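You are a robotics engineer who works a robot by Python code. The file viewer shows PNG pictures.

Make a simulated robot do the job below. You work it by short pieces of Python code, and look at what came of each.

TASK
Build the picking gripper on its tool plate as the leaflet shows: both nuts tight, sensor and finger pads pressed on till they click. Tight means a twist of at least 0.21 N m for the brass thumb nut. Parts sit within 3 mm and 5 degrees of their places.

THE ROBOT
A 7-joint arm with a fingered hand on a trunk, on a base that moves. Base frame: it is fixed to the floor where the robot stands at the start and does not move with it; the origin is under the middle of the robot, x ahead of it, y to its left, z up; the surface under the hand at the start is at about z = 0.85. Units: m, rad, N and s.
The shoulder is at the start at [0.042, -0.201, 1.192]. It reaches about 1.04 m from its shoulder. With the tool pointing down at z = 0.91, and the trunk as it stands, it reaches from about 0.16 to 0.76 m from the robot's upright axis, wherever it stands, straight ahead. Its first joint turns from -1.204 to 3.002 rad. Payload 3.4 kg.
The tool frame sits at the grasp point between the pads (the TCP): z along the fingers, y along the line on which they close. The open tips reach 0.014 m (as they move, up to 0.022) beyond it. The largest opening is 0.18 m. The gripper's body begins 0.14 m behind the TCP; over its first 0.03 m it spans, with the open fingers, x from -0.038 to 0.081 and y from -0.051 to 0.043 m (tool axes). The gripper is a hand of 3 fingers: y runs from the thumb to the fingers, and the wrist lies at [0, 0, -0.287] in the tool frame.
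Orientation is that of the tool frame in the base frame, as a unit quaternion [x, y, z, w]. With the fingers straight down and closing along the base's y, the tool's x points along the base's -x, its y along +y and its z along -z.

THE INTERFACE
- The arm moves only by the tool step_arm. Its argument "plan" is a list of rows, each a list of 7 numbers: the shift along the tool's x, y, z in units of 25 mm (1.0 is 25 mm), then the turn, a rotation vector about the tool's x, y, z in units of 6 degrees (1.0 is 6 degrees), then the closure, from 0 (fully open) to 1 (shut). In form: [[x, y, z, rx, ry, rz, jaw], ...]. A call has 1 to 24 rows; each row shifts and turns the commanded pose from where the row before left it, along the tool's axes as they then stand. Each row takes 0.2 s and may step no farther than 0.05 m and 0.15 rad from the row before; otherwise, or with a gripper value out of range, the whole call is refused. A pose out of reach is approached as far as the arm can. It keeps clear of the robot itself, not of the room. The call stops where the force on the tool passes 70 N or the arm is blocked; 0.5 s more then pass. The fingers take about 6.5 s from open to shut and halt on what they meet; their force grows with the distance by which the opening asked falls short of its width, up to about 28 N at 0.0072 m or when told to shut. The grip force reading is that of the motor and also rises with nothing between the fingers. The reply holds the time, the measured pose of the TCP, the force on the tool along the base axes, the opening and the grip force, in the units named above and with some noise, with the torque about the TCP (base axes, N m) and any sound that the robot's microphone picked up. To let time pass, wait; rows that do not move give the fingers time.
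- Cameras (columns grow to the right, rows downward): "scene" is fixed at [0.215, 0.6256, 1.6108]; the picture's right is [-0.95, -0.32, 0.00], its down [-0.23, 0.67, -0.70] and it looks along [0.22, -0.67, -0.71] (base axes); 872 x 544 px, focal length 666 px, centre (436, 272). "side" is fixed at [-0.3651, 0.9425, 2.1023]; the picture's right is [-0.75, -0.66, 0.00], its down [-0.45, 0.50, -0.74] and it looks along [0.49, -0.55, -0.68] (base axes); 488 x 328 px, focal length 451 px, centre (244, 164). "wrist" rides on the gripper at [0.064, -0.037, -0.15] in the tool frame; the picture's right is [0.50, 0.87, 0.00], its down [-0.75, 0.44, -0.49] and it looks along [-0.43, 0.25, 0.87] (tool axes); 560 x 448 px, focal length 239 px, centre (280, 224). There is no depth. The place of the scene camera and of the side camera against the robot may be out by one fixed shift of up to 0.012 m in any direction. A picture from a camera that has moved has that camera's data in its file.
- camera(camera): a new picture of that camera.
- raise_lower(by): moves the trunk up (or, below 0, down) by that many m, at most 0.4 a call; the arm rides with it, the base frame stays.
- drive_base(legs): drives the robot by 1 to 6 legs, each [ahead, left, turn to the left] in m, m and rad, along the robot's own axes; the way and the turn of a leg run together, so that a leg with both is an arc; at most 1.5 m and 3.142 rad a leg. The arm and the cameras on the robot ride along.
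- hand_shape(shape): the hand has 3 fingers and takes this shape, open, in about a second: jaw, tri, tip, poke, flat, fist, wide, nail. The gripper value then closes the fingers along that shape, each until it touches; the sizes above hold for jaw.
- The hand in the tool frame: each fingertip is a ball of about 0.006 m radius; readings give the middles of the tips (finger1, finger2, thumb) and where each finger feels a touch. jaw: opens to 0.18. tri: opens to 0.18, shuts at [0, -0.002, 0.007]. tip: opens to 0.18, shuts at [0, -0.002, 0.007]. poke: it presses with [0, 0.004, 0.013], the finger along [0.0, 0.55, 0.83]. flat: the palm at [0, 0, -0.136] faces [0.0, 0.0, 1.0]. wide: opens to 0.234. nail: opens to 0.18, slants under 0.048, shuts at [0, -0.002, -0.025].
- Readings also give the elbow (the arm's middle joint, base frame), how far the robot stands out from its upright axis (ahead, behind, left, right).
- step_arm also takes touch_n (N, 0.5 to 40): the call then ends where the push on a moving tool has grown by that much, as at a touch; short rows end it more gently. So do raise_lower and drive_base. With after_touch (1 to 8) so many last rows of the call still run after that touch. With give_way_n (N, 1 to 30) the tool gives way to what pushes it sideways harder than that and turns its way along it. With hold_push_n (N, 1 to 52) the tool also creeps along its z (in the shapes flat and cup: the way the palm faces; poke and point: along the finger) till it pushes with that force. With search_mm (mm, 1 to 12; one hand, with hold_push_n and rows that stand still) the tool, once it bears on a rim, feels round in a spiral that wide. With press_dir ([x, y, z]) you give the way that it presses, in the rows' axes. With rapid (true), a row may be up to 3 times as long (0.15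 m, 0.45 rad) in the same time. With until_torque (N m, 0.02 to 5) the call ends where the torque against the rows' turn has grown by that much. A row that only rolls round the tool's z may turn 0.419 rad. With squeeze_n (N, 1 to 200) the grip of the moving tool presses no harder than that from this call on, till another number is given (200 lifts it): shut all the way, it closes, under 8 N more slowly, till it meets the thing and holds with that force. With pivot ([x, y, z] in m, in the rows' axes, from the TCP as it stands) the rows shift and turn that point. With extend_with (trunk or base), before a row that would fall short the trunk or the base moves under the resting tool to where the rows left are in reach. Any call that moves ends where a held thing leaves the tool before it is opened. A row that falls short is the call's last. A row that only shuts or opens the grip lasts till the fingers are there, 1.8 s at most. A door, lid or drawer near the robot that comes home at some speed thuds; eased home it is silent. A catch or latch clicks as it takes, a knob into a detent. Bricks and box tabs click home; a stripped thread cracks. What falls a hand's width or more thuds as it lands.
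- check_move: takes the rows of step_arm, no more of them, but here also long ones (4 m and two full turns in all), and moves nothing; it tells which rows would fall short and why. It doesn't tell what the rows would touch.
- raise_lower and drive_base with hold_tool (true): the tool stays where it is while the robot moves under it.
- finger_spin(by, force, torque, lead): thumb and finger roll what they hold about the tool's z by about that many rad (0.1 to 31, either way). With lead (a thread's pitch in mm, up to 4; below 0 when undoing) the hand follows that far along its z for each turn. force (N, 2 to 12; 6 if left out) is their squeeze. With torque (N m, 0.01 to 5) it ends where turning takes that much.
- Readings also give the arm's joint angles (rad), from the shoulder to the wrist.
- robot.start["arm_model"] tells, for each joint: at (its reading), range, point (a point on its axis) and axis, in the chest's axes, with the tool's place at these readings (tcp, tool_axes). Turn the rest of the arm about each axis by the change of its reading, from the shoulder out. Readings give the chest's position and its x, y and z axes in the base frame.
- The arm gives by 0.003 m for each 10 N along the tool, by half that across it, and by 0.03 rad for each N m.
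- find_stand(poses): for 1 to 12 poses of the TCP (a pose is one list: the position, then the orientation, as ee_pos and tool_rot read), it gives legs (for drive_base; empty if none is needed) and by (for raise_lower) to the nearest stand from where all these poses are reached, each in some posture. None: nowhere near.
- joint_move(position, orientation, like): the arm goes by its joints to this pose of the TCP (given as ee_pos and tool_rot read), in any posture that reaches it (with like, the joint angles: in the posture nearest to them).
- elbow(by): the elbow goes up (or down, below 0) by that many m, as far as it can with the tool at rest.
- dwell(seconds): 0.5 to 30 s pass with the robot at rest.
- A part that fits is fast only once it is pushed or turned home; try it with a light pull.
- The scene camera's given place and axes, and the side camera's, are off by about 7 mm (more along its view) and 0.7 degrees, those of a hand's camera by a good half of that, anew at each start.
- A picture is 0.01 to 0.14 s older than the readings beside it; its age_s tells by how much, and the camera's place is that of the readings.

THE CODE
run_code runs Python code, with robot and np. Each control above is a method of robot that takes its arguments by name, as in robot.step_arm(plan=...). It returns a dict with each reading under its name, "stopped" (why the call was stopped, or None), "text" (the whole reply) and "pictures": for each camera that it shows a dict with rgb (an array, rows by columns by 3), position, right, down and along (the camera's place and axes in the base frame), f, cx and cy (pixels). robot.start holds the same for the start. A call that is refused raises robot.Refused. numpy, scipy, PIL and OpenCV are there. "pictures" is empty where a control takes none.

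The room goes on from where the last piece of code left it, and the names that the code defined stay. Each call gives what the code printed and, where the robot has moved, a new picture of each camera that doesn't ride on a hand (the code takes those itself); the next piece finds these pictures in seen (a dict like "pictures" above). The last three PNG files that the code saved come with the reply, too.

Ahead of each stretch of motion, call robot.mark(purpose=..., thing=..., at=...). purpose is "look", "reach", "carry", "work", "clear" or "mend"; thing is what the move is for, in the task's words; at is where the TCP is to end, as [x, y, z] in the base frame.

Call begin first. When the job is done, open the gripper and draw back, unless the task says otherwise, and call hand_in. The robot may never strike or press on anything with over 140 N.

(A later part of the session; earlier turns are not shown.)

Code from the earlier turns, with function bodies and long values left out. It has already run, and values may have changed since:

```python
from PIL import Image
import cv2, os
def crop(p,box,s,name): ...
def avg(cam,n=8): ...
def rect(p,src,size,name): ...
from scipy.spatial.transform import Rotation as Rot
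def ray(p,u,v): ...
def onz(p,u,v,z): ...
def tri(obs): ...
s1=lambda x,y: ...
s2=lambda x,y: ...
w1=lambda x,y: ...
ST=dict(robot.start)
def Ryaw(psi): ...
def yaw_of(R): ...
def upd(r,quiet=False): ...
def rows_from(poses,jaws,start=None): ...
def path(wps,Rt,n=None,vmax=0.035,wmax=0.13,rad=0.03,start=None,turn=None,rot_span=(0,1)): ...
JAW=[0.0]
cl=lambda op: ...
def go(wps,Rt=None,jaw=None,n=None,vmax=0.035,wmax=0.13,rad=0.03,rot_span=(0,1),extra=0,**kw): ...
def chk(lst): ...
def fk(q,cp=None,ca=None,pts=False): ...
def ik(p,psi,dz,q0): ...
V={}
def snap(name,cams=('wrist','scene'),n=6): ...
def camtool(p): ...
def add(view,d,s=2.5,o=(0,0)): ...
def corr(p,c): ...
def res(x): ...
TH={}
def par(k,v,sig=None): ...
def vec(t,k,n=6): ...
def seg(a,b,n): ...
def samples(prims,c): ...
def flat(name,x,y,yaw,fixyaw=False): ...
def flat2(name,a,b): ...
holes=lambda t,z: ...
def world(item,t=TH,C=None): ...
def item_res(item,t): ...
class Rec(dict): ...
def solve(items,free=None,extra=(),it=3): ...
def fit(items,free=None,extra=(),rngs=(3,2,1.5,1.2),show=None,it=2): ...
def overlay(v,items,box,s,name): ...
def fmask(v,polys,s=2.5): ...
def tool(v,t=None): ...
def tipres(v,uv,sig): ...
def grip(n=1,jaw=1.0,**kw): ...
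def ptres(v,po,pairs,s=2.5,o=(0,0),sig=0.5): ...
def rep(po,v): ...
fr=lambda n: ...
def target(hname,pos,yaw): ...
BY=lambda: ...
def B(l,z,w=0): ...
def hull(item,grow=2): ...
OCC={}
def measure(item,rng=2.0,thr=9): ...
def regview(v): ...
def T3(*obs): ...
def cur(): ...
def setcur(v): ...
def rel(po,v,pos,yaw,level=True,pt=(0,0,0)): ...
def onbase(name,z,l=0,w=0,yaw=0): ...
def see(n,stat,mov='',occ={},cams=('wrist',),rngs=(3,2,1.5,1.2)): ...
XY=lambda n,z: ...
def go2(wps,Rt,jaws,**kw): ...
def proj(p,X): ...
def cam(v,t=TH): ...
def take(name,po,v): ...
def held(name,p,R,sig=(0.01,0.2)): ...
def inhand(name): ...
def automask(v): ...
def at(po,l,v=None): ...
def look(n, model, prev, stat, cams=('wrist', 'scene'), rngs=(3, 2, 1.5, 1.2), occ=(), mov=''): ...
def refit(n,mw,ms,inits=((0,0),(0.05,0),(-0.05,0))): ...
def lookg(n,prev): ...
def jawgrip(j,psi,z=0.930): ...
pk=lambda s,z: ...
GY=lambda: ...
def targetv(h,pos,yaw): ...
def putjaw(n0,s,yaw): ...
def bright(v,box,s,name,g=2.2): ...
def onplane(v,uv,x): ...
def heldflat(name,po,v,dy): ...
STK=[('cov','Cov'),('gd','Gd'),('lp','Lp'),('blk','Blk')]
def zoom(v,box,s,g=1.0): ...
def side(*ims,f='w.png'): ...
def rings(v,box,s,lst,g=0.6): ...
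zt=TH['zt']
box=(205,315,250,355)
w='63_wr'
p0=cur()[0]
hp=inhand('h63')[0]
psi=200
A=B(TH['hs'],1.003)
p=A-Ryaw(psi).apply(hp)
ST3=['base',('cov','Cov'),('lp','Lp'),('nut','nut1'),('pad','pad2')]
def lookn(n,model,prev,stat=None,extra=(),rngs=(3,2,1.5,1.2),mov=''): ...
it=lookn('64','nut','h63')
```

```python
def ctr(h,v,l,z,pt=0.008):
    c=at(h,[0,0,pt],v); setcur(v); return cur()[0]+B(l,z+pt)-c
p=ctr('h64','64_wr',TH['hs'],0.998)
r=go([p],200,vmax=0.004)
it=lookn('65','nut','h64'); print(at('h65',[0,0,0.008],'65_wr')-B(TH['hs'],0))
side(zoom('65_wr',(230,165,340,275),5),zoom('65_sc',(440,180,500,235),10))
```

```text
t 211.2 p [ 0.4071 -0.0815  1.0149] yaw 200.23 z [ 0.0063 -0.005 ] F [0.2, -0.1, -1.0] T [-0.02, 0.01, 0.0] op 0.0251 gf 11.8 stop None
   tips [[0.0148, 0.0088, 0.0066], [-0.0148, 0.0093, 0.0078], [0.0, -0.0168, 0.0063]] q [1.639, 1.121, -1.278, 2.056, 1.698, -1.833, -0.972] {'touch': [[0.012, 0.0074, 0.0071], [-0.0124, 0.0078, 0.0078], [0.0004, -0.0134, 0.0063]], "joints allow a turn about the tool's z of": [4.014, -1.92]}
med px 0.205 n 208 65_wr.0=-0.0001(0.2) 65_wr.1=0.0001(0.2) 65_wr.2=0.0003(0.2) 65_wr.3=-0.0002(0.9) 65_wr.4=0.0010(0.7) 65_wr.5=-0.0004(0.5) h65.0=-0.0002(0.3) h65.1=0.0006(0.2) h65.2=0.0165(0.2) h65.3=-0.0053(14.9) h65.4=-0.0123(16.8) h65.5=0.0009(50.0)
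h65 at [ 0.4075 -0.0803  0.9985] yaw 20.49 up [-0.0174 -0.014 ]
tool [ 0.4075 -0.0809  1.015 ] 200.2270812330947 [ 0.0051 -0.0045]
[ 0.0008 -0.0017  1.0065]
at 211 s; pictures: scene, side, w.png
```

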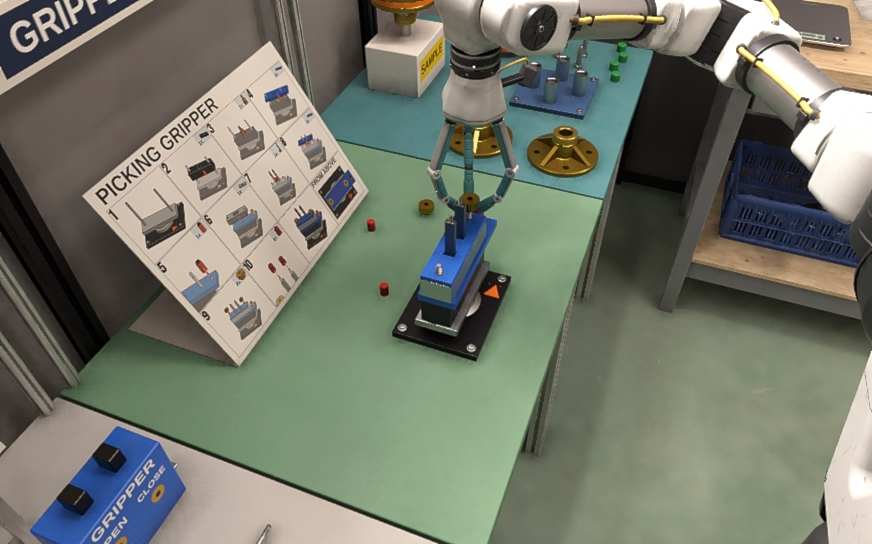

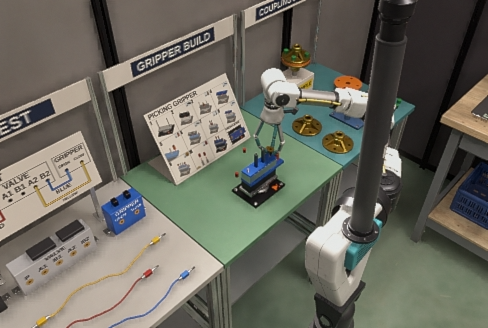

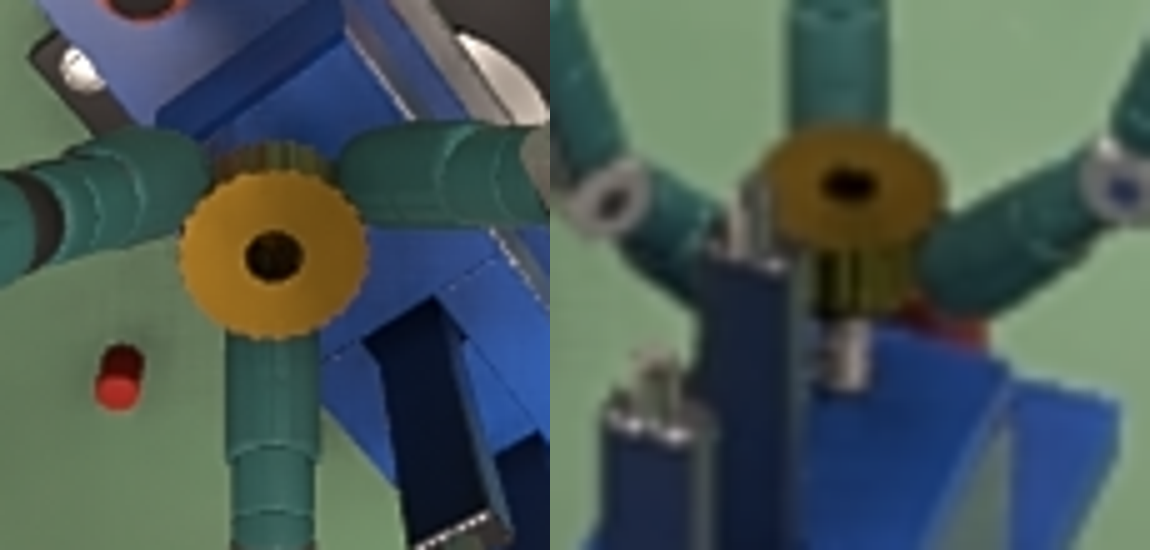

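```python
p0,R0=cur()
d=np.array([-0.0006,0.0012,0])
r=go([p0+d+[0,0,-0.001],p0+d+[0,0,-0.010]],None,vmax=0.0012,rad=0.0005,touch_n=3.5)
it=lookn('66','nut','h65'); print(at('h66',[0,0,0.008],'66_wr')-B(TH['hs'],0.008))
side(zoom('66_wr',(230,165,340,275),5),zoom('66_sc',(440,180,500,235),10))
```

```text
t 214.1 p [ 0.4066 -0.0783  1.004 ] yaw 200.17 z [ 0.0057 -0.0028] F [-0.7, 2.4, 0.2] T [0.04, 0.02, 0.01] op 0.0249 gf 11.8 stop None
   tips [[0.0156, 0.0094, 0.006], [-0.0148, 0.0093, 0.0078], [0.0, -0.0168, 0.0063]] q [1.62, 1.124, -1.283, 2.065, 1.682, -1.813, -0.972] {'touch': [[0.0118, 0.0081, 0.0066], [-0.0118, 0.0062, 0.0074], [0.0005, -0.013, 0.0058]], "joints allow a turn about the tool's z of": [4.014, -1.92]}
med px 0.181 n 188 66_wr.0=-0.0008(0.2) 66_wr.1=-0.0000(0.2) 66_wr.2=-0.0001(0.2) 66_wr.3=0.0007(0.9) 66_wr.4=0.0008(0.7) 66_wr.5=0.0006(0.5) h66.0=-0.0005(0.3) h66.1=0.0006(0.3) h66.2=0.0166(0.2) h66.3=0.0003(15.1) h66.4=0.0133(15.9) h66.5=0.0004(50.0)
h66 at [ 0.4072 -0.0785  0.9878] yaw 20.48 up [-0.0053 -0.0119]
tool [ 0.4069 -0.0792  1.0044] 200.1920936895127 [ 0.0055 -0.0022]
[0.0006 0.0002 0.9878]
at 214 s; pictures: scene, side, w.png
```

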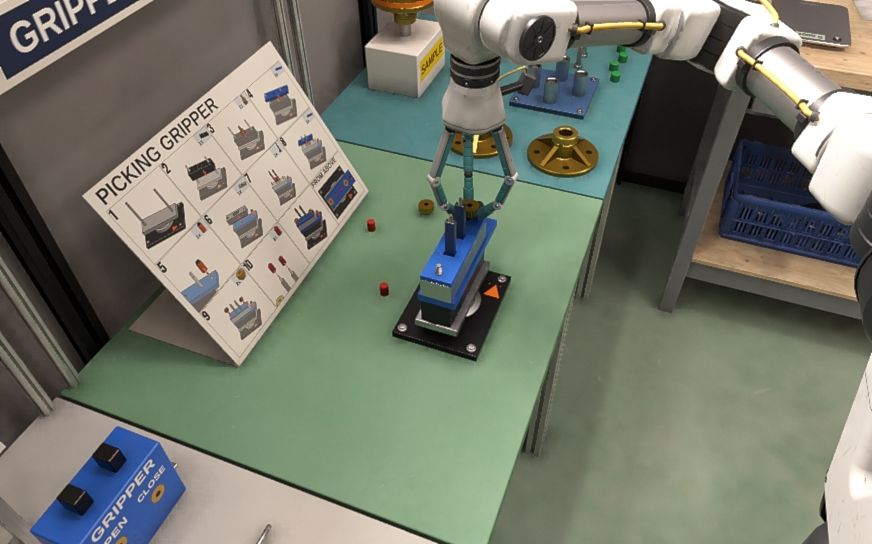

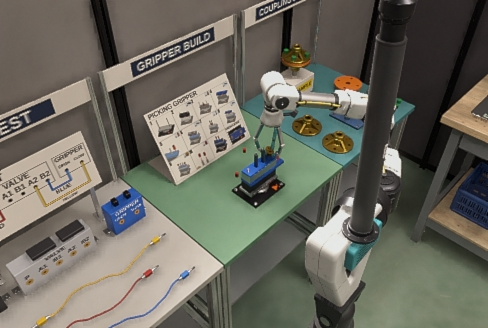

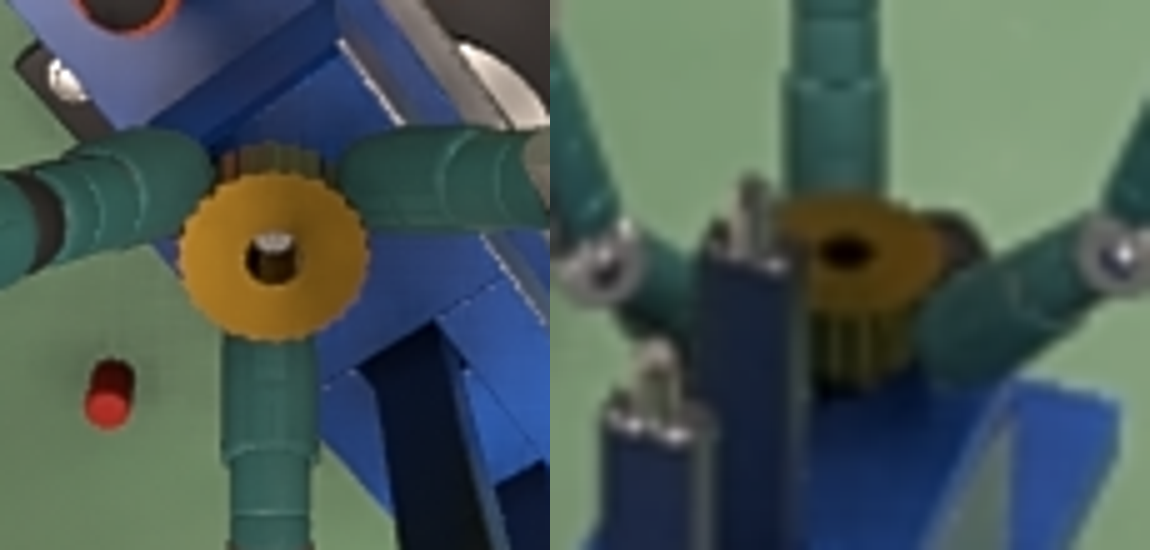

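```python
p0,R0=cur()
r=go([p0+[-0.0002,0.0003,-0.006]],None,vmax=0.001,touch_n=3)
it=lookn('67','nut','h66'); print(at('h67',[0,0,0.008],'67_wr')-B(TH['hs'],0.008))
print(r['text'])
side(zoom('67_wr',(230,165,340,275),5),zoom('67_sc',(440,180,500,235),10))
```

```text
t 215.7 p [ 0.4064 -0.0782  1.0038] yaw 200.10 z [ 0.0058 -0.003 ] F [1.1, 1.8, 1.6] T [0.04, 0.03, 0.03] op 0.0248 gf 11.8 stop stopped in row 6: the force on the tool changed by as much as was asked; the commanded pose now lies on the row's line, as far along as the tool got
   tips [[0.0156, 0.0094, 0.006], [-0.0148, 0.0093, 0.0078], [0.0, -0.0168, 0.0063]] q [1.618, 1.126, -1.286, 2.065, 1.681, -1.81, -0.972] {'touch': [[0.0106, 0.0069, 0.0072], [-0.0116, 0.0071, 0.0072], [0.0, -0.0123, 0.0058]], "joints allow a turn about the tool's z of": [4.014, -1.92], 'stopped in row 6': "the force on the tool changed by as much as was asked; the commanded pose now lies on the row's line, as far along as the tool got"}
med px 0.188 n 190 67_wr.0=-0.0010(0.2) 67_wr.1=-0.0001(0.2) 67_wr.2=-0.0000(0.2) 67_wr.3=0.0006(0.9) 67_wr.4=0.0014(0.7) 67_wr.5=0.0003(0.5) h67.0=-0.0007(0.3) h67.1=0.0008(0.3) h67.2=0.0163(0.2) h67.3=0.0030(15.2) h67.4=-0.0064(16.2) h67.5=0.0000(50.0)
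h67 at [ 0.4073 -0.0785  0.9877] yaw 20.48 up [-0.0102 -0.0168]
tool [ 0.4069 -0.0794  1.0041] 200.19728076561708 [ 0.0055 -0.0024]
[0.0006 0.0002 0.9877]
clock: 215.7
ee_pos: [0.4065, -0.0778, 1.0035]
tool_rot: [-0.174, 0.985, -0.002, 0.002]
contact_force: [1.1, 1.8, 1.6]
wrist_torque: [0.04, 0.03, 0.03]
opening: 0.0248
grasp_force: 11.8
shape: tip
fingertips: [[0.0156, 0.0094, 0.006], [-0.0148, 0.0093, 0.0078], [0.0, -0.0168, 0.0063]]
touch: [[0.0106, 0.0069, 0.0072], [-0.0116, 0.0071, 0.0072], [0.0, -0.0123, 0.0058]]
joint angles: [1.618, 1.126, -1.286, 2.065, 1.681, -1.81, -0.972]
elbow: [0.1206, -0.2964, 1.2053]
joints allow a turn about the tool's z of: [4.014, -1.92]
trunk travel left (down, up): [-0.307, 0.236]
robot x, y, heading: [-0.1085, 0.2395, -0.002]
stands out: [0.568, 0.276, 0.257, 0.618]
chest position: [-0.0876, 0.2343, 1.2013]
chest axes: [[0.9977, -0.0011, -0.0683], [0.0015, 1.0, 0.0044], [0.0683, -0.0045, 0.9977]]
stopped in row 6: the force on the tool changed by as much as was asked; the commanded pose now lies on the row's line, as far along as the tool got
at 216 s; pictures: scene, side, w.png
```

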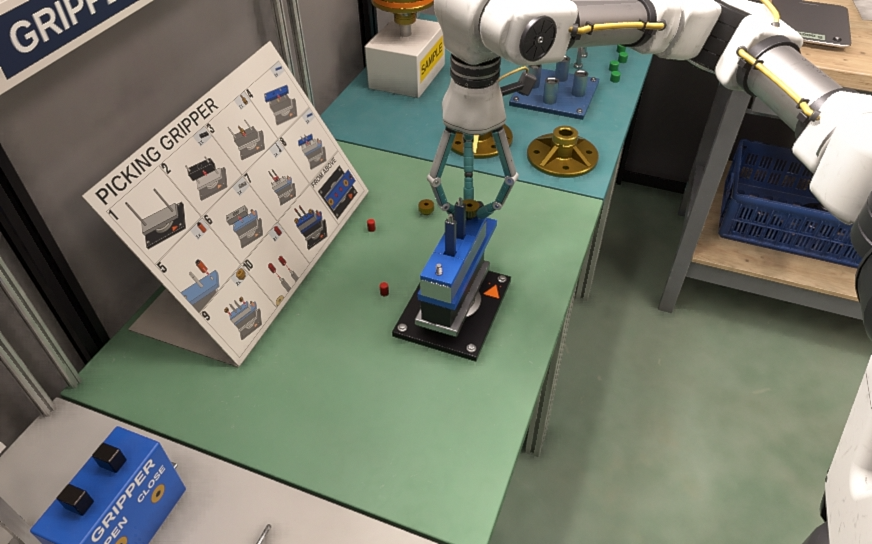

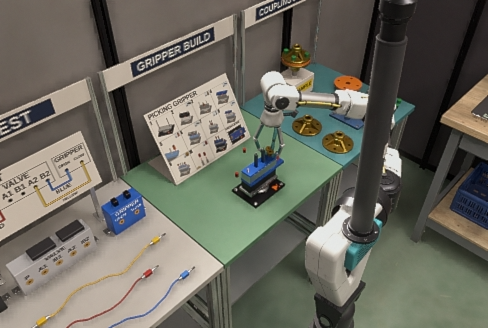

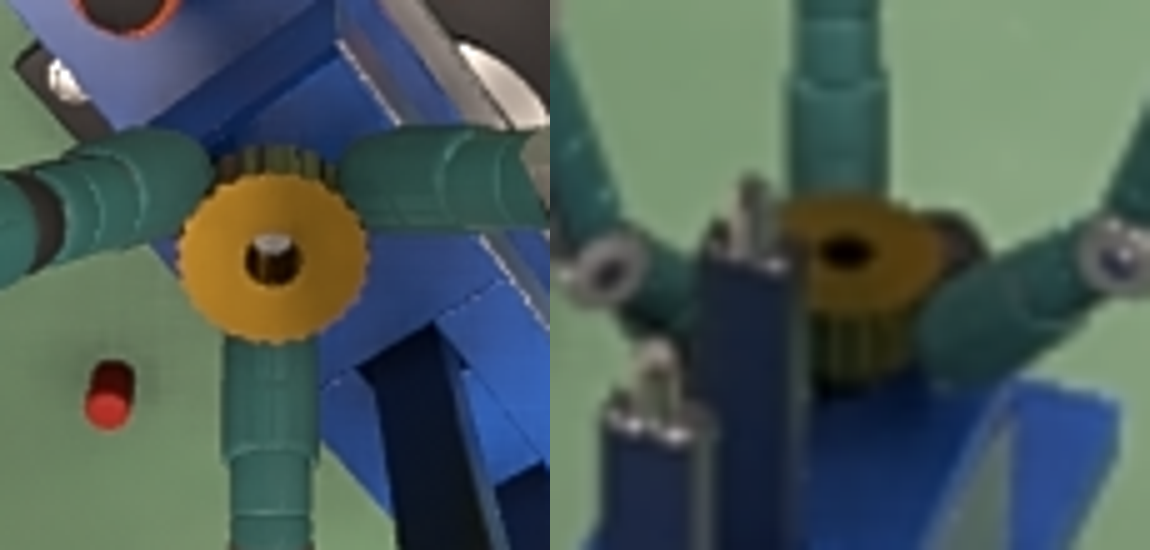

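```python
p0,R0=cur()
robot.mark(purpose='work',thing='brass thumb nut',at=[float(p0[0]),float(p0[1]),0.999])
r=go([p0+[0.0002,0.0005,-0.0002]],177,wmax=0.13,until_torque=0.15)
r=upd(robot.finger_spin(by=0.5,force=6,torque=0.12,lead=1.5))
print(r['text'])
it=lookn('68','nut','h67'); print(at('h68',[0,0,0.008],'68_wr')-B(TH['hs'],0.008))
side(zoom('68_wr',(230,165,340,275),5),zoom('68_sc',(440,180,500,235),10))
```

```text
t 217.4 p [ 0.4067 -0.0785  1.0043] yaw 176.84 z [0.001  0.0012] F [0.5, 2.1, -0.9] T [0.02, 0.0, 0.03] op 0.0247 gf 12.0 stop None
   tips [[0.016, 0.0084, 0.0073], [-0.0137, 0.0098, 0.0076], [0.0, -0.0168, 0.0063]] q [1.613, 1.124, -1.279, 2.058, 1.686, -1.813, -0.571] {'touch': [[0.0122, 0.0063, 0.0069], [-0.0106, 0.0084, 0.0068], [-0.0003, -0.0129, 0.0056]], "joints allow a turn about the tool's z of": [3.491, -2.443]}
t 221.7 p [ 0.4059 -0.0798  1.0045] yaw 148.54 z [-0.0024  0.0004] F [0.2, -0.3, 0.1] T [0.01, 0.01, 0.01] op 0.0349 gf 0.1 stop None
   tips [[0.0202, 0.0124, 0.007], [-0.0194, 0.012, 0.0062], [0.0005, -0.0233, 0.0078]] q [1.515, 1.103, -1.155, 2.056, 1.663, -1.869, -0.068] {'mean force': [0.32, 0.16, 0.4], 'fingers rolled': 0.506, 'strokes': 1}
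clock: 221.7
ee_pos: [0.4056, -0.0796, 1.004]
tool_rot: [0.271, 0.962, -0.001, -0.001]
contact_force: [0.2, -0.3, 0.1]
mean force: [0.32, 0.16, 0.4]
wrist_torque: [0.01, 0.01, 0.01]
opening: 0.0349
grasp_force: 0.1
shape: tip
fingertips: [[0.0202, 0.0124, 0.007], [-0.0194, 0.012, 0.0062], [0.0005, -0.0233, 0.0078]]
joint angles: [1.515, 1.103, -1.155, 2.056, 1.663, -1.869, -0.068]
elbow: [0.1274, -0.2966, 1.1888]
trunk travel left (down, up): [-0.307, 0.236]
robot x, y, heading: [-0.1085, 0.2395, -0.002]
stands out: [0.591, 0.276, 0.257, 0.617]
chest position: [-0.0883, 0.2323, 1.2003]
chest axes: [[0.9976, -0.0011, -0.0695], [0.0015, 1.0, 0.0051], [0.0695, -0.0052, 0.9976]]
fingers rolled: 0.506
strokes: 1
med px 0.182 n 247 68_wr.0=0.0008(0.3) 68_wr.1=0.0003(0.2) 68_wr.2=0.0011(0.2) 68_wr.3=-0.0017(0.6) 68_wr.4=0.0002(0.7) 68_wr.5=0.0015(0.6) h68.0=0.0005(0.3) h68.1=0.0002(0.3) h68.2=0.0169(0.3) h68.3=-0.0331(15.9) h68.4=0.0186(14.7) h68.5=0.0005(50.0)
h68 at [ 0.407  -0.0787  0.9873] yaw 328.78 up [0.0157 0.0074]
tool [ 0.4073 -0.0793  1.0042] 148.47147031733456 [-0.0006  0.0031]
[0.0005 0.0001 0.9873]
at 222 s; pictures: scene, side, w.png
```

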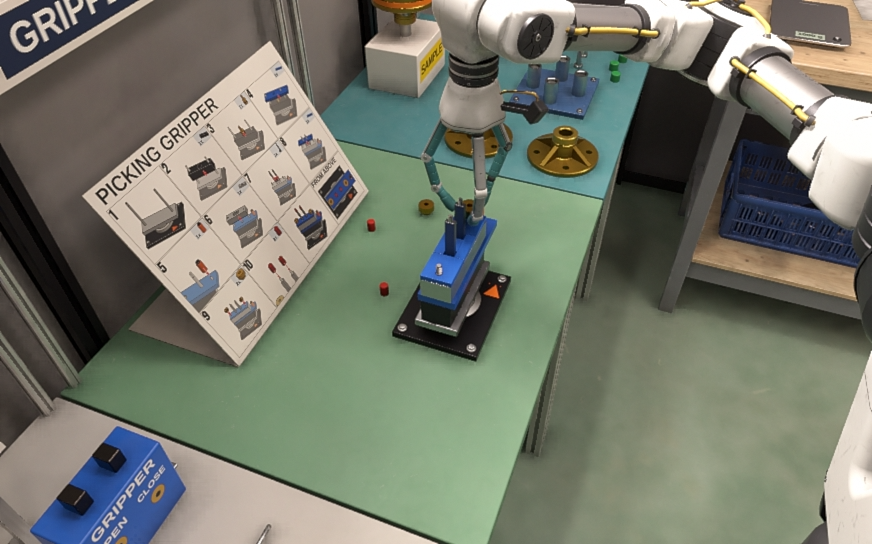

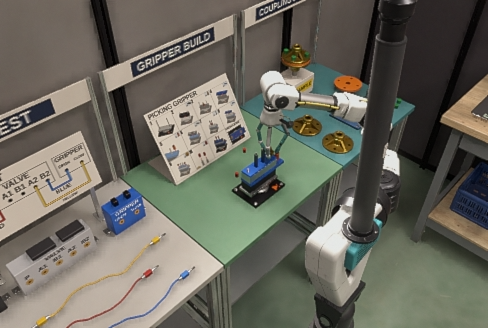

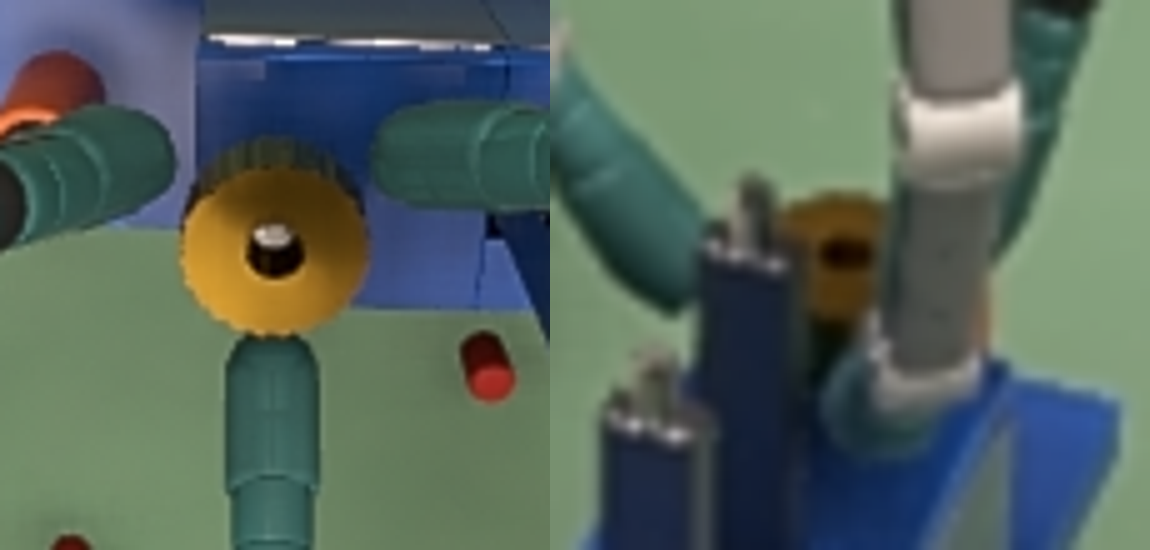

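```python
U=np.radians(6)
def quietly(f,*a,**k):
    import io,contextlib
    with contextlib.redirect_stdout(io.StringIO()): return f(*a,**k)
def brief(r,tag=''):
    p,R=cur(); known={'stopped','text','clock','ee_pos','tool_rot','contact_force','wrist_torque','opening','grasp_force','shape','fingertips','joint angles','elbow','trunk travel left (down, up)','robot x, y, heading','stands out','chest position','chest axes','pictures','touch',"joints allow a turn about the tool's z of"}
    print(tag,'t',r['clock'],p,'yaw %.1f'%yaw_of(R),'F',r['contact_force'],'T',r['wrist_torque'],'op',r['opening'],'gf',r['grasp_force'],r['stopped'],{k:v for k,v in r.items() if k not in known and not k.startswith('stopped')},'touch' if 'touch' in r else '')
def back(psi_hi,d=(0,0,0),op=0.034):
    p,R=cur(); a=np.radians((psi_hi-yaw_of(R)+180)%360-180); j=cl(op); rows=[]
    if ST['opening']<op-0.003: rows.append([0,0,0,0,0,0,j])
    last=min(0.13,a*0.3); rest=a-last; n=max(1,int(np.ceil(rest/0.36)))
    ws=np.ones(n); 
    if n==3: ws=np.array([0.75,1.125,1.125])
    for x in ws/ws.sum()*rest: rows.append([0,0,0,0,0,float(-x/U),j])
    dl=(R*Rot.from_rotvec([0,0,-rest])).inv().apply(d)/0.025
    rows.append([*map(float,dl),0,0,float(-last/U),j]); JAW[0]=j
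    r=upd(robot.step_arm(plan=rows),True); return r
def fwd(psi_lo,sq=6,tq=0.12,ws=(0.7,1.15,1.15,0.7),op=0.02):
    p,R=cur(); a=np.radians((yaw_of(R)-psi_lo+180)%360-180); j=cl(op); ws=np.array(ws,float); JAW[0]=j
    rows=[[0,0,0,0,0,0,j]]+[[0,0,0,0,0,float(x/U),j] for x in ws/ws.sum()*a]
    r=upd(robot.step_arm(plan=rows,squeeze_n=sq,until_torque=tq),True); return r
onbase('NA',0.9873-TH['zt'],TH['hs'],0,0); 
NN=[100]
def nutz(name,extra=()):
    NN[0]+=1; n=str(NN[0]); snap(n); w=n+'_wr'; s=n+'_sc'; regview(w)
    z0=TH[name+'.z']; par(name+'.z',z0,0.003)
    UP=[('jawU','J1'),('jawU','J2')]
    it=[(w,'nut',name),(s,'nut',name)]
    OCC[it[0]]=[(w,*o) for o in UP]; OCC[it[1]]=[(s,*o) for o in UP] if name=='NA' else []
    st=[(w,*(m if isinstance(m,tuple) else (m,m))) for m in ST3]
    for x in st: OCC[x]=it[:1]+[(w,*o) for o in (STK[:STK.index(x[1:])] if x[1:] in STK else STK)+UP+list(extra)]
    quietly(fit,it+st,fr(name+' '+w)); setcur(w); c=at(name,[0,0,0])
    print('   view',n,'nut',c,'tool-nut',cur()[0]-c); return c,it+st
tot=52
r=back(209,(0,0.0004,0)); brief(r,'back'); c,it=nutz('NA'); ZL=[(tot,c[2])]
for k in range(3):
    y0=yaw_of(cur()[1]); r=fwd(145); brief(r,'fwd'); tot+=y0-yaw_of(cur()[1])
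    if r['stopped']: break
    r=back(209,(0,0,-0.0002)); brief(r,'back'); c,it=nutz('NA'); ZL.append((tot,c[2]))
print(ZL)
w=str(NN[0])+'_wr'; overlay(w,it,(180,110,420,330),4.5,'w.png'); overlay(w[:-2]+'sc',it,(420,160,520,290),8,'s.png')
```

```text
back t 223.1 [ 0.4073 -0.0778  1.004 ] yaw 209.0 F [-0.6, 0.3, 0.2] T [-0.02, 0.0, 0.0] op 0.0329 gf 0.0 None {} 
   view 101 nut [ 0.4069 -0.0786  0.9877] tool-nut [ 0.0004 -0.0001  0.0162]
fwd t 225.1 [ 0.4066 -0.079   1.0032] yaw 144.7 F [-1.8, -0.6, -1.2] T [0.02, 0.01, 0.02] op 0.0251 gf 4.8 None {} touch
back t 227.4 [ 0.4064 -0.0785  1.0038] yaw 209.0 F [0.5, -0.7, 0.6] T [0.0, 0.0, -0.01] op 0.0325 gf 0.0 None {} 
   view 102 nut [ 0.407  -0.0786  0.9874] tool-nut [ 0.0002 -0.0001  0.0169]
fwd t 229.4 [ 0.4065 -0.0792  1.0044] yaw 145.2 F [0.5, 1.1, 0.2] T [0.03, -0.02, 0.0] op 0.0248 gf 4.5 None {} touch
back t 231.7 [ 0.407  -0.0799  1.0035] yaw 208.7 F [0.3, 0.8, 0.3] T [0.02, -0.01, 0.0] op 0.0343 gf 0.0 None {} 
   view 103 nut [ 0.4068 -0.0787  0.9872] tool-nut [ 0.0007 -0.0005  0.0165]
fwd t 233.9 [ 0.4061 -0.0799  1.0037] yaw 145.1 F [-0.9, 1.2, -0.1] T [0.03, -0.01, 0.04] op 0.025 gf 6.6 None {} touch
back t 236.1 [ 0.4058 -0.0786  1.004 ] yaw 208.9 F [0.8, -0.1, 0.4] T [0.0, 0.01, -0.01] op 0.0343 gf 0.1 None {} 
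   view 104 nut [ 0.407  -0.0786  0.9871] tool-nut [-0.0001 -0.0003  0.0173]
[(52, np.float64(0.9876685097533147)), (np.float64(116.32824829186342), np.float64(0.9873867684500531)), (np.float64(180.06022377653431), np.float64(0.9872336147620071)), (np.float64(243.80723733049638), np.float64(0.9871218819936303))]
at 236 s; pictures: scene, side, w.png, s.png
```

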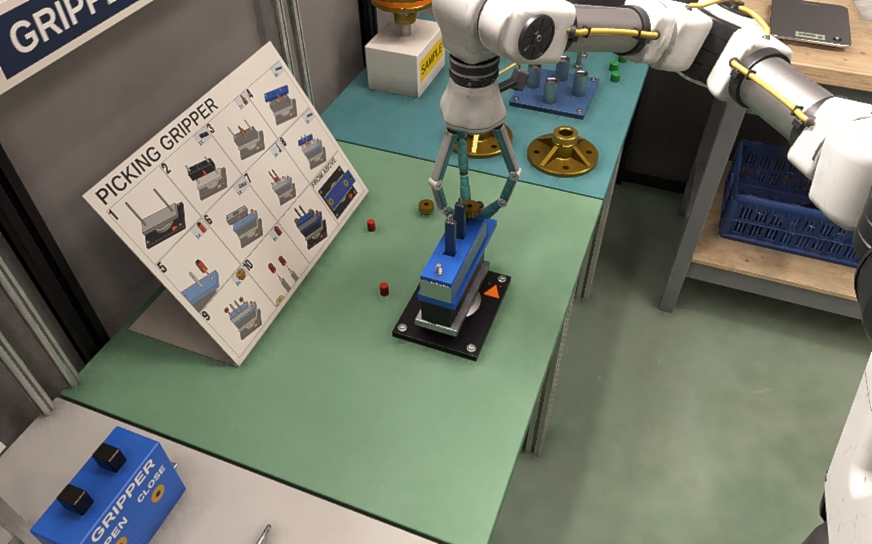

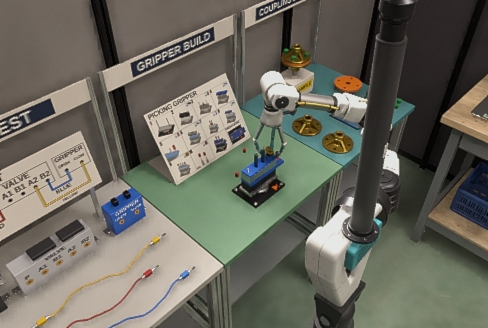

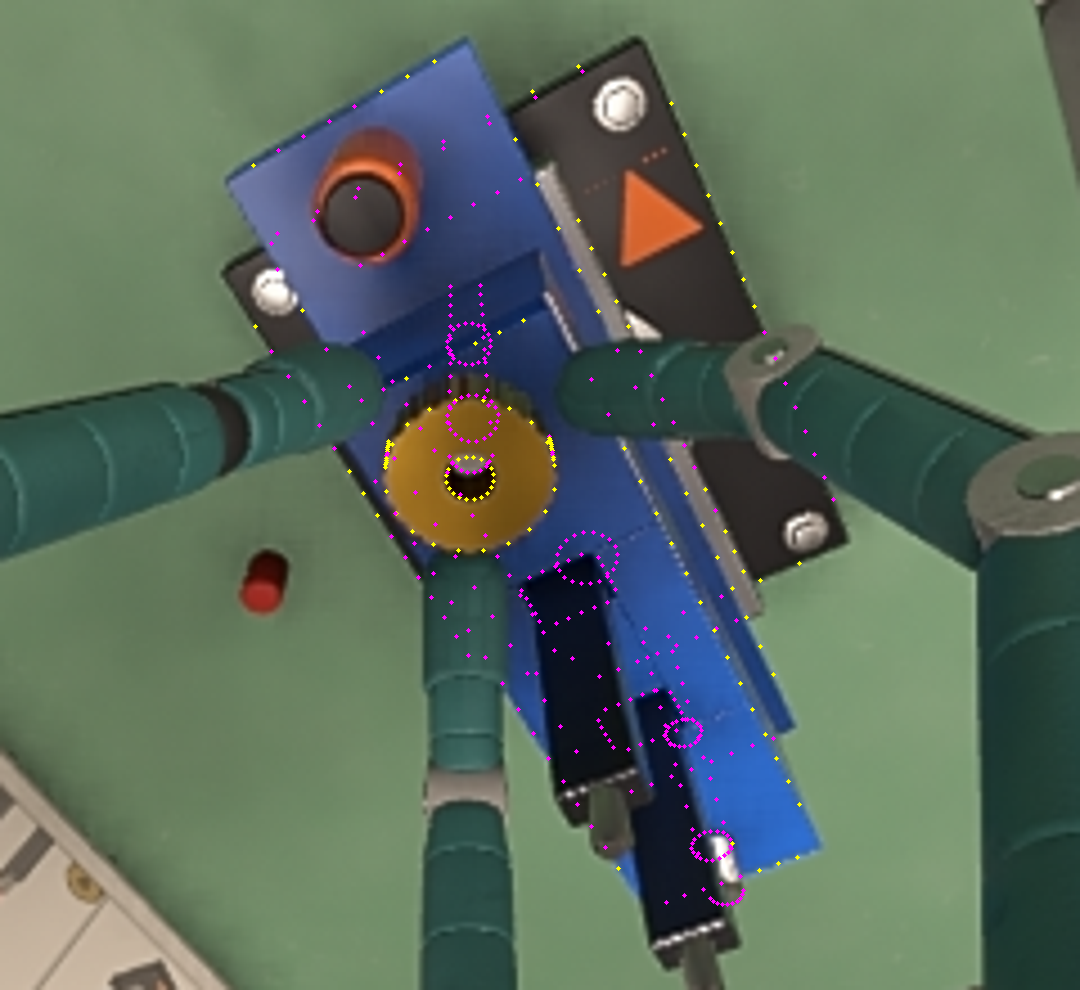

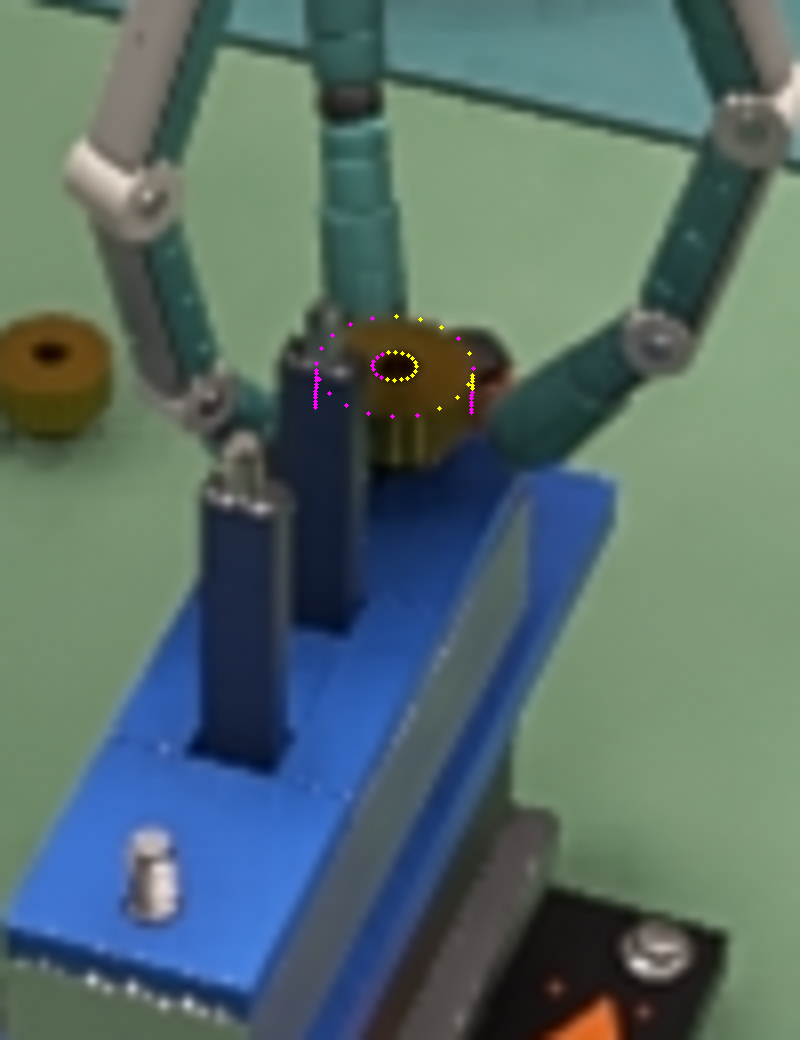

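```python
import time
t0=time.time()
def rundown(name,hi,lo,N,extra=()):
    global tot,it
    for k in range(N):
        off=cur()[0]-at(name,[0,0,0]); y0=yaw_of(cur()[1]); r=fwd(lo,sq=8); brief(r,'fwd'); tot+=(y0-yaw_of(cur()[1]))%360
        if r['stopped'] or r['wrist_torque'][2]>0.1 or 'sound' in r['text']: print(r['text']); return r
        d=np.r_[-0.4*off[:2]*(np.abs(off[:2])>0.0005),np.clip(-0.00024+0.3*(0.018-off[2]),-0.0006,0)]
        r=back(hi,d)
        if r['stopped'] or np.linalg.norm(r['contact_force'])>3: brief(r,'back'); return r
        c,it=nutz(name,extra); ZL.append((tot,c[2]))
rundown('NA',213,143,8)
print(time.time()-t0,np.polyfit(*np.array(ZL).T,1)*[360,1])
w=str(NN[0])+'_wr'; side(zoom(w,(220,150,380,330),4),zoom(w[:-2]+'sc',(430,180,500,280),7))
```

```text
fwd t 238.2 [ 0.406  -0.0784  1.0033] yaw 143.2 F [-2.2, 1.7, -0.7] T [0.04, -0.02, 0.02] op 0.0263 gf 8.0 None {} touch
   view 105 nut [ 0.4069 -0.0787  0.9869] tool-nut [-0.0005  0.0003  0.0171]
fwd t 242.7 [ 0.4069 -0.0802  1.003 ] yaw 142.8 F [-1.2, -0.3, 0.3] T [0.03, 0.0, 0.07] op 0.0241 gf 5.9 None {} touch
   view 106 nut [ 0.4071 -0.0788  0.9867] tool-nut [ 0.0002 -0.0004  0.0176]
fwd t 247.3 [ 0.4059 -0.0783  1.0025] yaw 142.9 F [0.2, 0.5, 0.3] T [0.02, 0.01, 0.02] op 0.026 gf 7.3 None {} touch
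   view 107 nut [ 0.407  -0.0787  0.9864] tool-nut [-0.0002 -0.0007  0.0169]
fwd t 251.8 [ 0.4067 -0.0781  1.0019] yaw 143.0 F [-1.8, -0.6, 0.8] T [0.01, 0.02, 0.05] op 0.026 gf 7.7 None {} touch
   view 108 nut [ 0.4069 -0.0785  0.9862] tool-nut [0.0001 0.     0.0177]
fwd t 256.4 [ 0.4064 -0.0777  1.0022] yaw 143.1 F [-1.7, -0.8, -0.3] T [-0.02, 0.06, 0.03] op 0.0261 gf 5.6 None {} touch
   view 109 nut [ 0.4068 -0.0787  0.9858] tool-nut [-0.0003 -0.0001  0.0171]
fwd t 261.1 [ 0.406  -0.0794  1.0019] yaw 143.2 F [-1.3, 0.4, 0.3] T [-0.01, 0.01, 0.0] op 0.0261 gf 7.9 None {} touch
   view 110 nut [ 0.4069 -0.0786  0.9856] tool-nut [ 0.0001 -0.0003  0.0183]
fwd t 265.5 [ 0.406  -0.0787  1.0029] yaw 143.2 F [-0.7, -1.6, 0.6] T [0.0, 0.0, 0.05] op 0.0241 gf 6.1 None {} touch
   view 111 nut [ 0.407  -0.0787  0.9854] tool-nut [ 0.0004 -0.0009  0.0183]
fwd t 270.2 [ 0.4063 -0.0786  1.0016] yaw 143.2 F [-1.2, -1.5, 0.6] T [-0.05, -0.03, 0.03] op 0.0256 gf 8.0 None {} touch
   view 112 nut [ 0.4069 -0.0787  0.9852] tool-nut [ 0.0003 -0.0003  0.0176]
95.70943760871887 [-0.0012  0.9879]
at 273 s; pictures: scene, side, w.png
```

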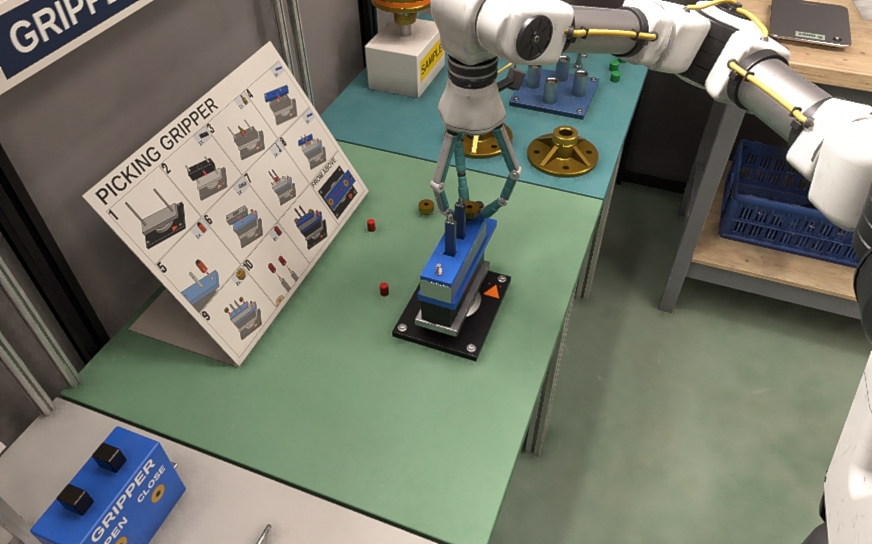

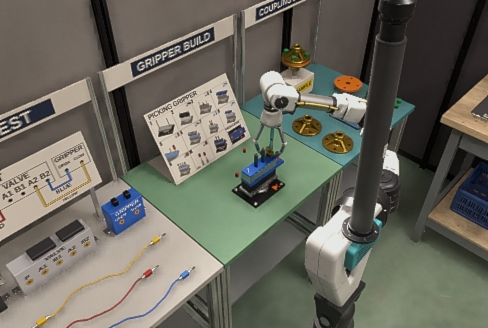

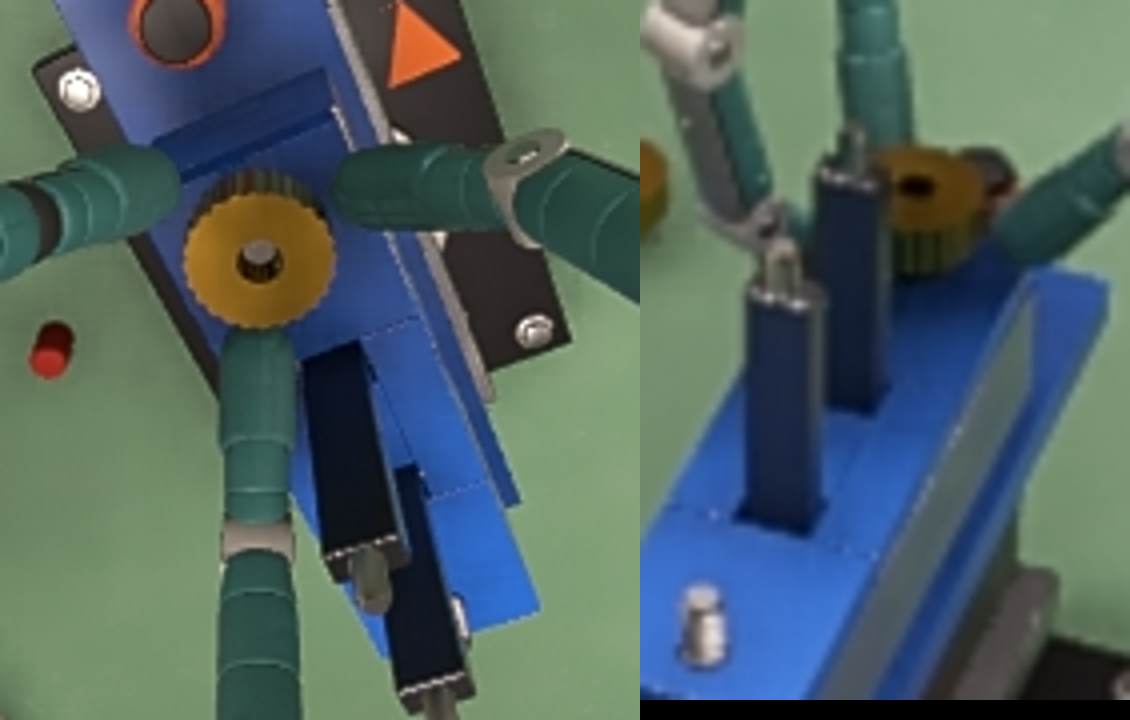

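```python
rundown('NA',215,143,10)
w=str(NN[0])+'_wr'; side(zoom(w,(220,150,380,330),4),zoom(w[:-2]+'sc',(430,180,500,280),7))
```

```text
fwd t 274.8 [ 0.4063 -0.0782  1.0016] yaw 143.4 F [0.2, -1.5, 0.6] T [0.0, -0.03, 0.03] op 0.0272 gf 7.9 None {} touch
   view 113 nut [ 0.4071 -0.0787  0.9851] tool-nut [0.0002 0.0006 0.0182]
fwd t 279.3 [ 0.4068 -0.0787  1.002 ] yaw 143.0 F [1.5, -1.8, -0.2] T [-0.02, -0.02, 0.05] op 0.0253 gf 6.3 None {} touch
   view 114 nut [ 0.4071 -0.0788  0.9849] tool-nut [-0.0001  0.0001  0.0177]
fwd t 283.9 [ 0.4062 -0.0789  1.0013] yaw 142.7 F [0.5, -0.8, -0.7] T [0.05, -0.04, 0.02] op 0.0275 gf 7.8 None {} touch
   view 115 nut [ 0.4071 -0.0787  0.9847] tool-nut [-0.0002 -0.0007  0.0178]
fwd t 288.4 [ 0.4059 -0.0785  1.0014] yaw 143.1 F [-2.3, -1.1, 0.2] T [-0.03, -0.01, 0.04] op 0.0239 gf 7.8 None {} touch
   view 116 nut [ 0.4068 -0.0786  0.9843] tool-nut [ 0.     -0.0002  0.0175]
fwd t 293.0 [ 0.4064 -0.0792  1.0012] yaw 142.8 F [-0.9, -1.2, 0.4] T [0.0, 0.02, 0.03] op 0.0249 gf 8.0 None {} touch
   view 117 nut [ 0.4069 -0.0787  0.9838] tool-nut [0.0008 0.0003 0.0189]
fwd t 297.7 [ 0.407  -0.0781  1.0013] yaw 143.1 F [-0.6, -1.6, 0.2] T [-0.02, 0.03, 0.04] op 0.0258 gf 8.0 None {} touch
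   view 118 nut [ 0.4068 -0.0787  0.9836] tool-nut [-0.0001  0.0003  0.0177]
fwd t 302.1 [ 0.4068 -0.0792  1.0011] yaw 143.0 F [1.5, -1.3, 0.0] T [-0.01, -0.02, 0.0] op 0.0259 gf 5.7 None {} touch
   view 119 nut [ 0.4068 -0.0787  0.9833] tool-nut [-0.0003  0.0001  0.0186]
fwd t 306.9 [ 0.4058 -0.0775  1.0009] yaw 142.8 F [-1.0, -1.0, -0.7] T [0.02, 0.01, 0.02] op 0.0263 gf 7.7 None {} touch
   view 120 nut [ 0.4069 -0.0787  0.9833] tool-nut [0.0002 0.     0.0171]
fwd t 311.4 [ 0.4067 -0.0785  1.0006] yaw 143.2 F [1.4, -1.2, -0.6] T [-0.04, -0.03, 0.04] op 0.0247 gf 8.2 None {} touch
   view 121 nut [ 0.4068 -0.0787  0.9831] tool-nut [-0.0002 -0.0002  0.0181]
fwd t 315.9 [ 0.407  -0.0782  0.9996] yaw 143.0 F [0.8, 0.4, 0.6] T [0.02, 0.0, 0.04] op 0.0261 gf 6.9 None {} touch
   view 122 nut [ 0.4068 -0.0787  0.9828] tool-nut [0.0005 0.0009 0.018 ]
at 318 s; pictures: scene, side, w.png
```

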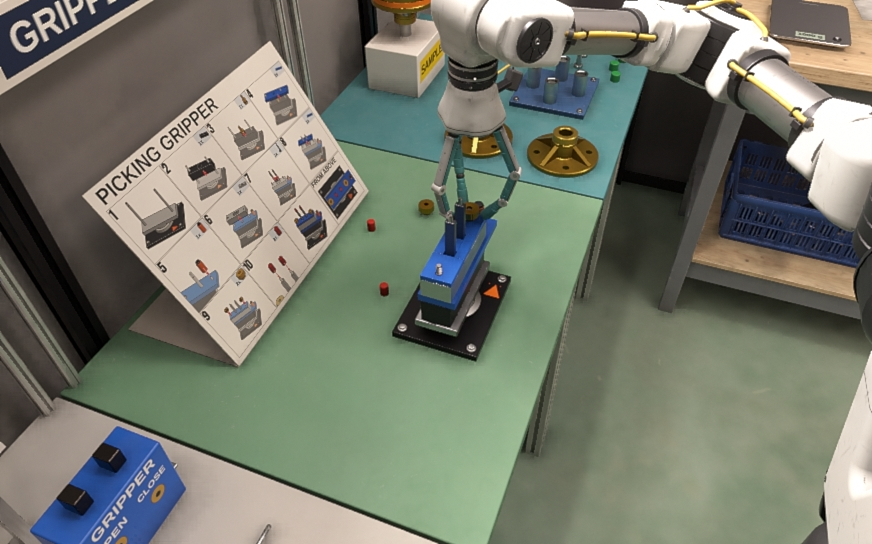

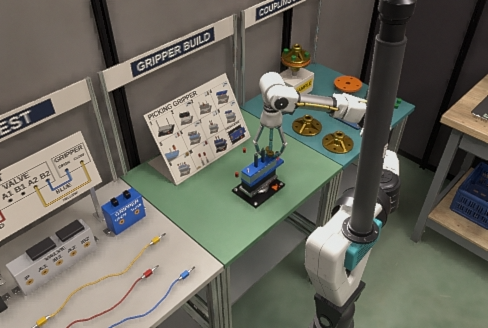

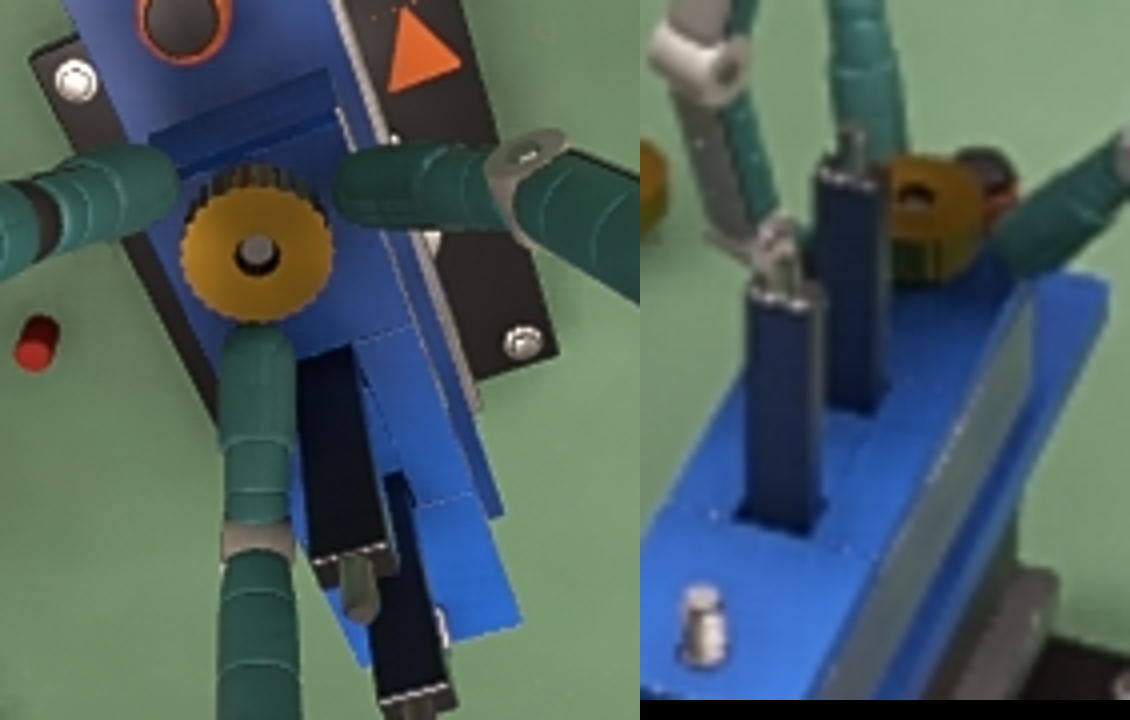

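```python
rundown('NA',214,143,4)
w=str(NN[0])+'_wr'; side(zoom(w,(220,150,380,330),4),zoom(w[:-2]+'sc',(430,180,500,280),7))
```

```text
fwd t 320.6 [ 0.406  -0.0785  0.9991] yaw 145.8 F [0.7, 0.5, -0.1] T [-0.05, 0.01, 0.17] op 0.0267 gf 8.2 stopped in row 5: the torque grew by the amount asked; the commanded pose is now the measured one {} touch
clock: 320.6
ee_pos: [0.4057, -0.0783, 1.0003]
tool_rot: [0.294, 0.956, -0.001, -0.001]
contact_force: [0.7, 0.5, -0.1]
wrist_torque: [-0.05, 0.01, 0.17]
opening: 0.0267
grasp_force: 8.2
shape: tip
fingertips: [[0.0157, 0.0067, 0.0057], [-0.0135, 0.0107, 0.0062], [0.0002, -0.0184, 0.0058]]
touch: [[0.0116, 0.0057, 0.0054], [-0.0101, 0.0092, 0.0056], [0.0006, -0.014, 0.006]]
joint angles: [1.491, 1.103, -1.141, 2.063, 1.649, -1.869, -0.017]
elbow: [0.1277, -0.2913, 1.1844]
joints allow a turn about the tool's z of: [2.967, -2.967]
trunk travel left (down, up): [-0.307, 0.235]
robot x, y, heading: [-0.1085, 0.2395, -0.002]
stands out: [0.588, 0.276, 0.257, 0.617]
chest position: [-0.088, 0.2332, 1.2021]
chest axes: [[0.9976, -0.0011, -0.0688], [0.0015, 1.0, 0.0053], [0.0688, -0.0054, 0.9976]]
stopped in row 5: the torque grew by the amount asked; the commanded pose is now the measured one
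at 321 s; pictures: scene, side, w.png
```

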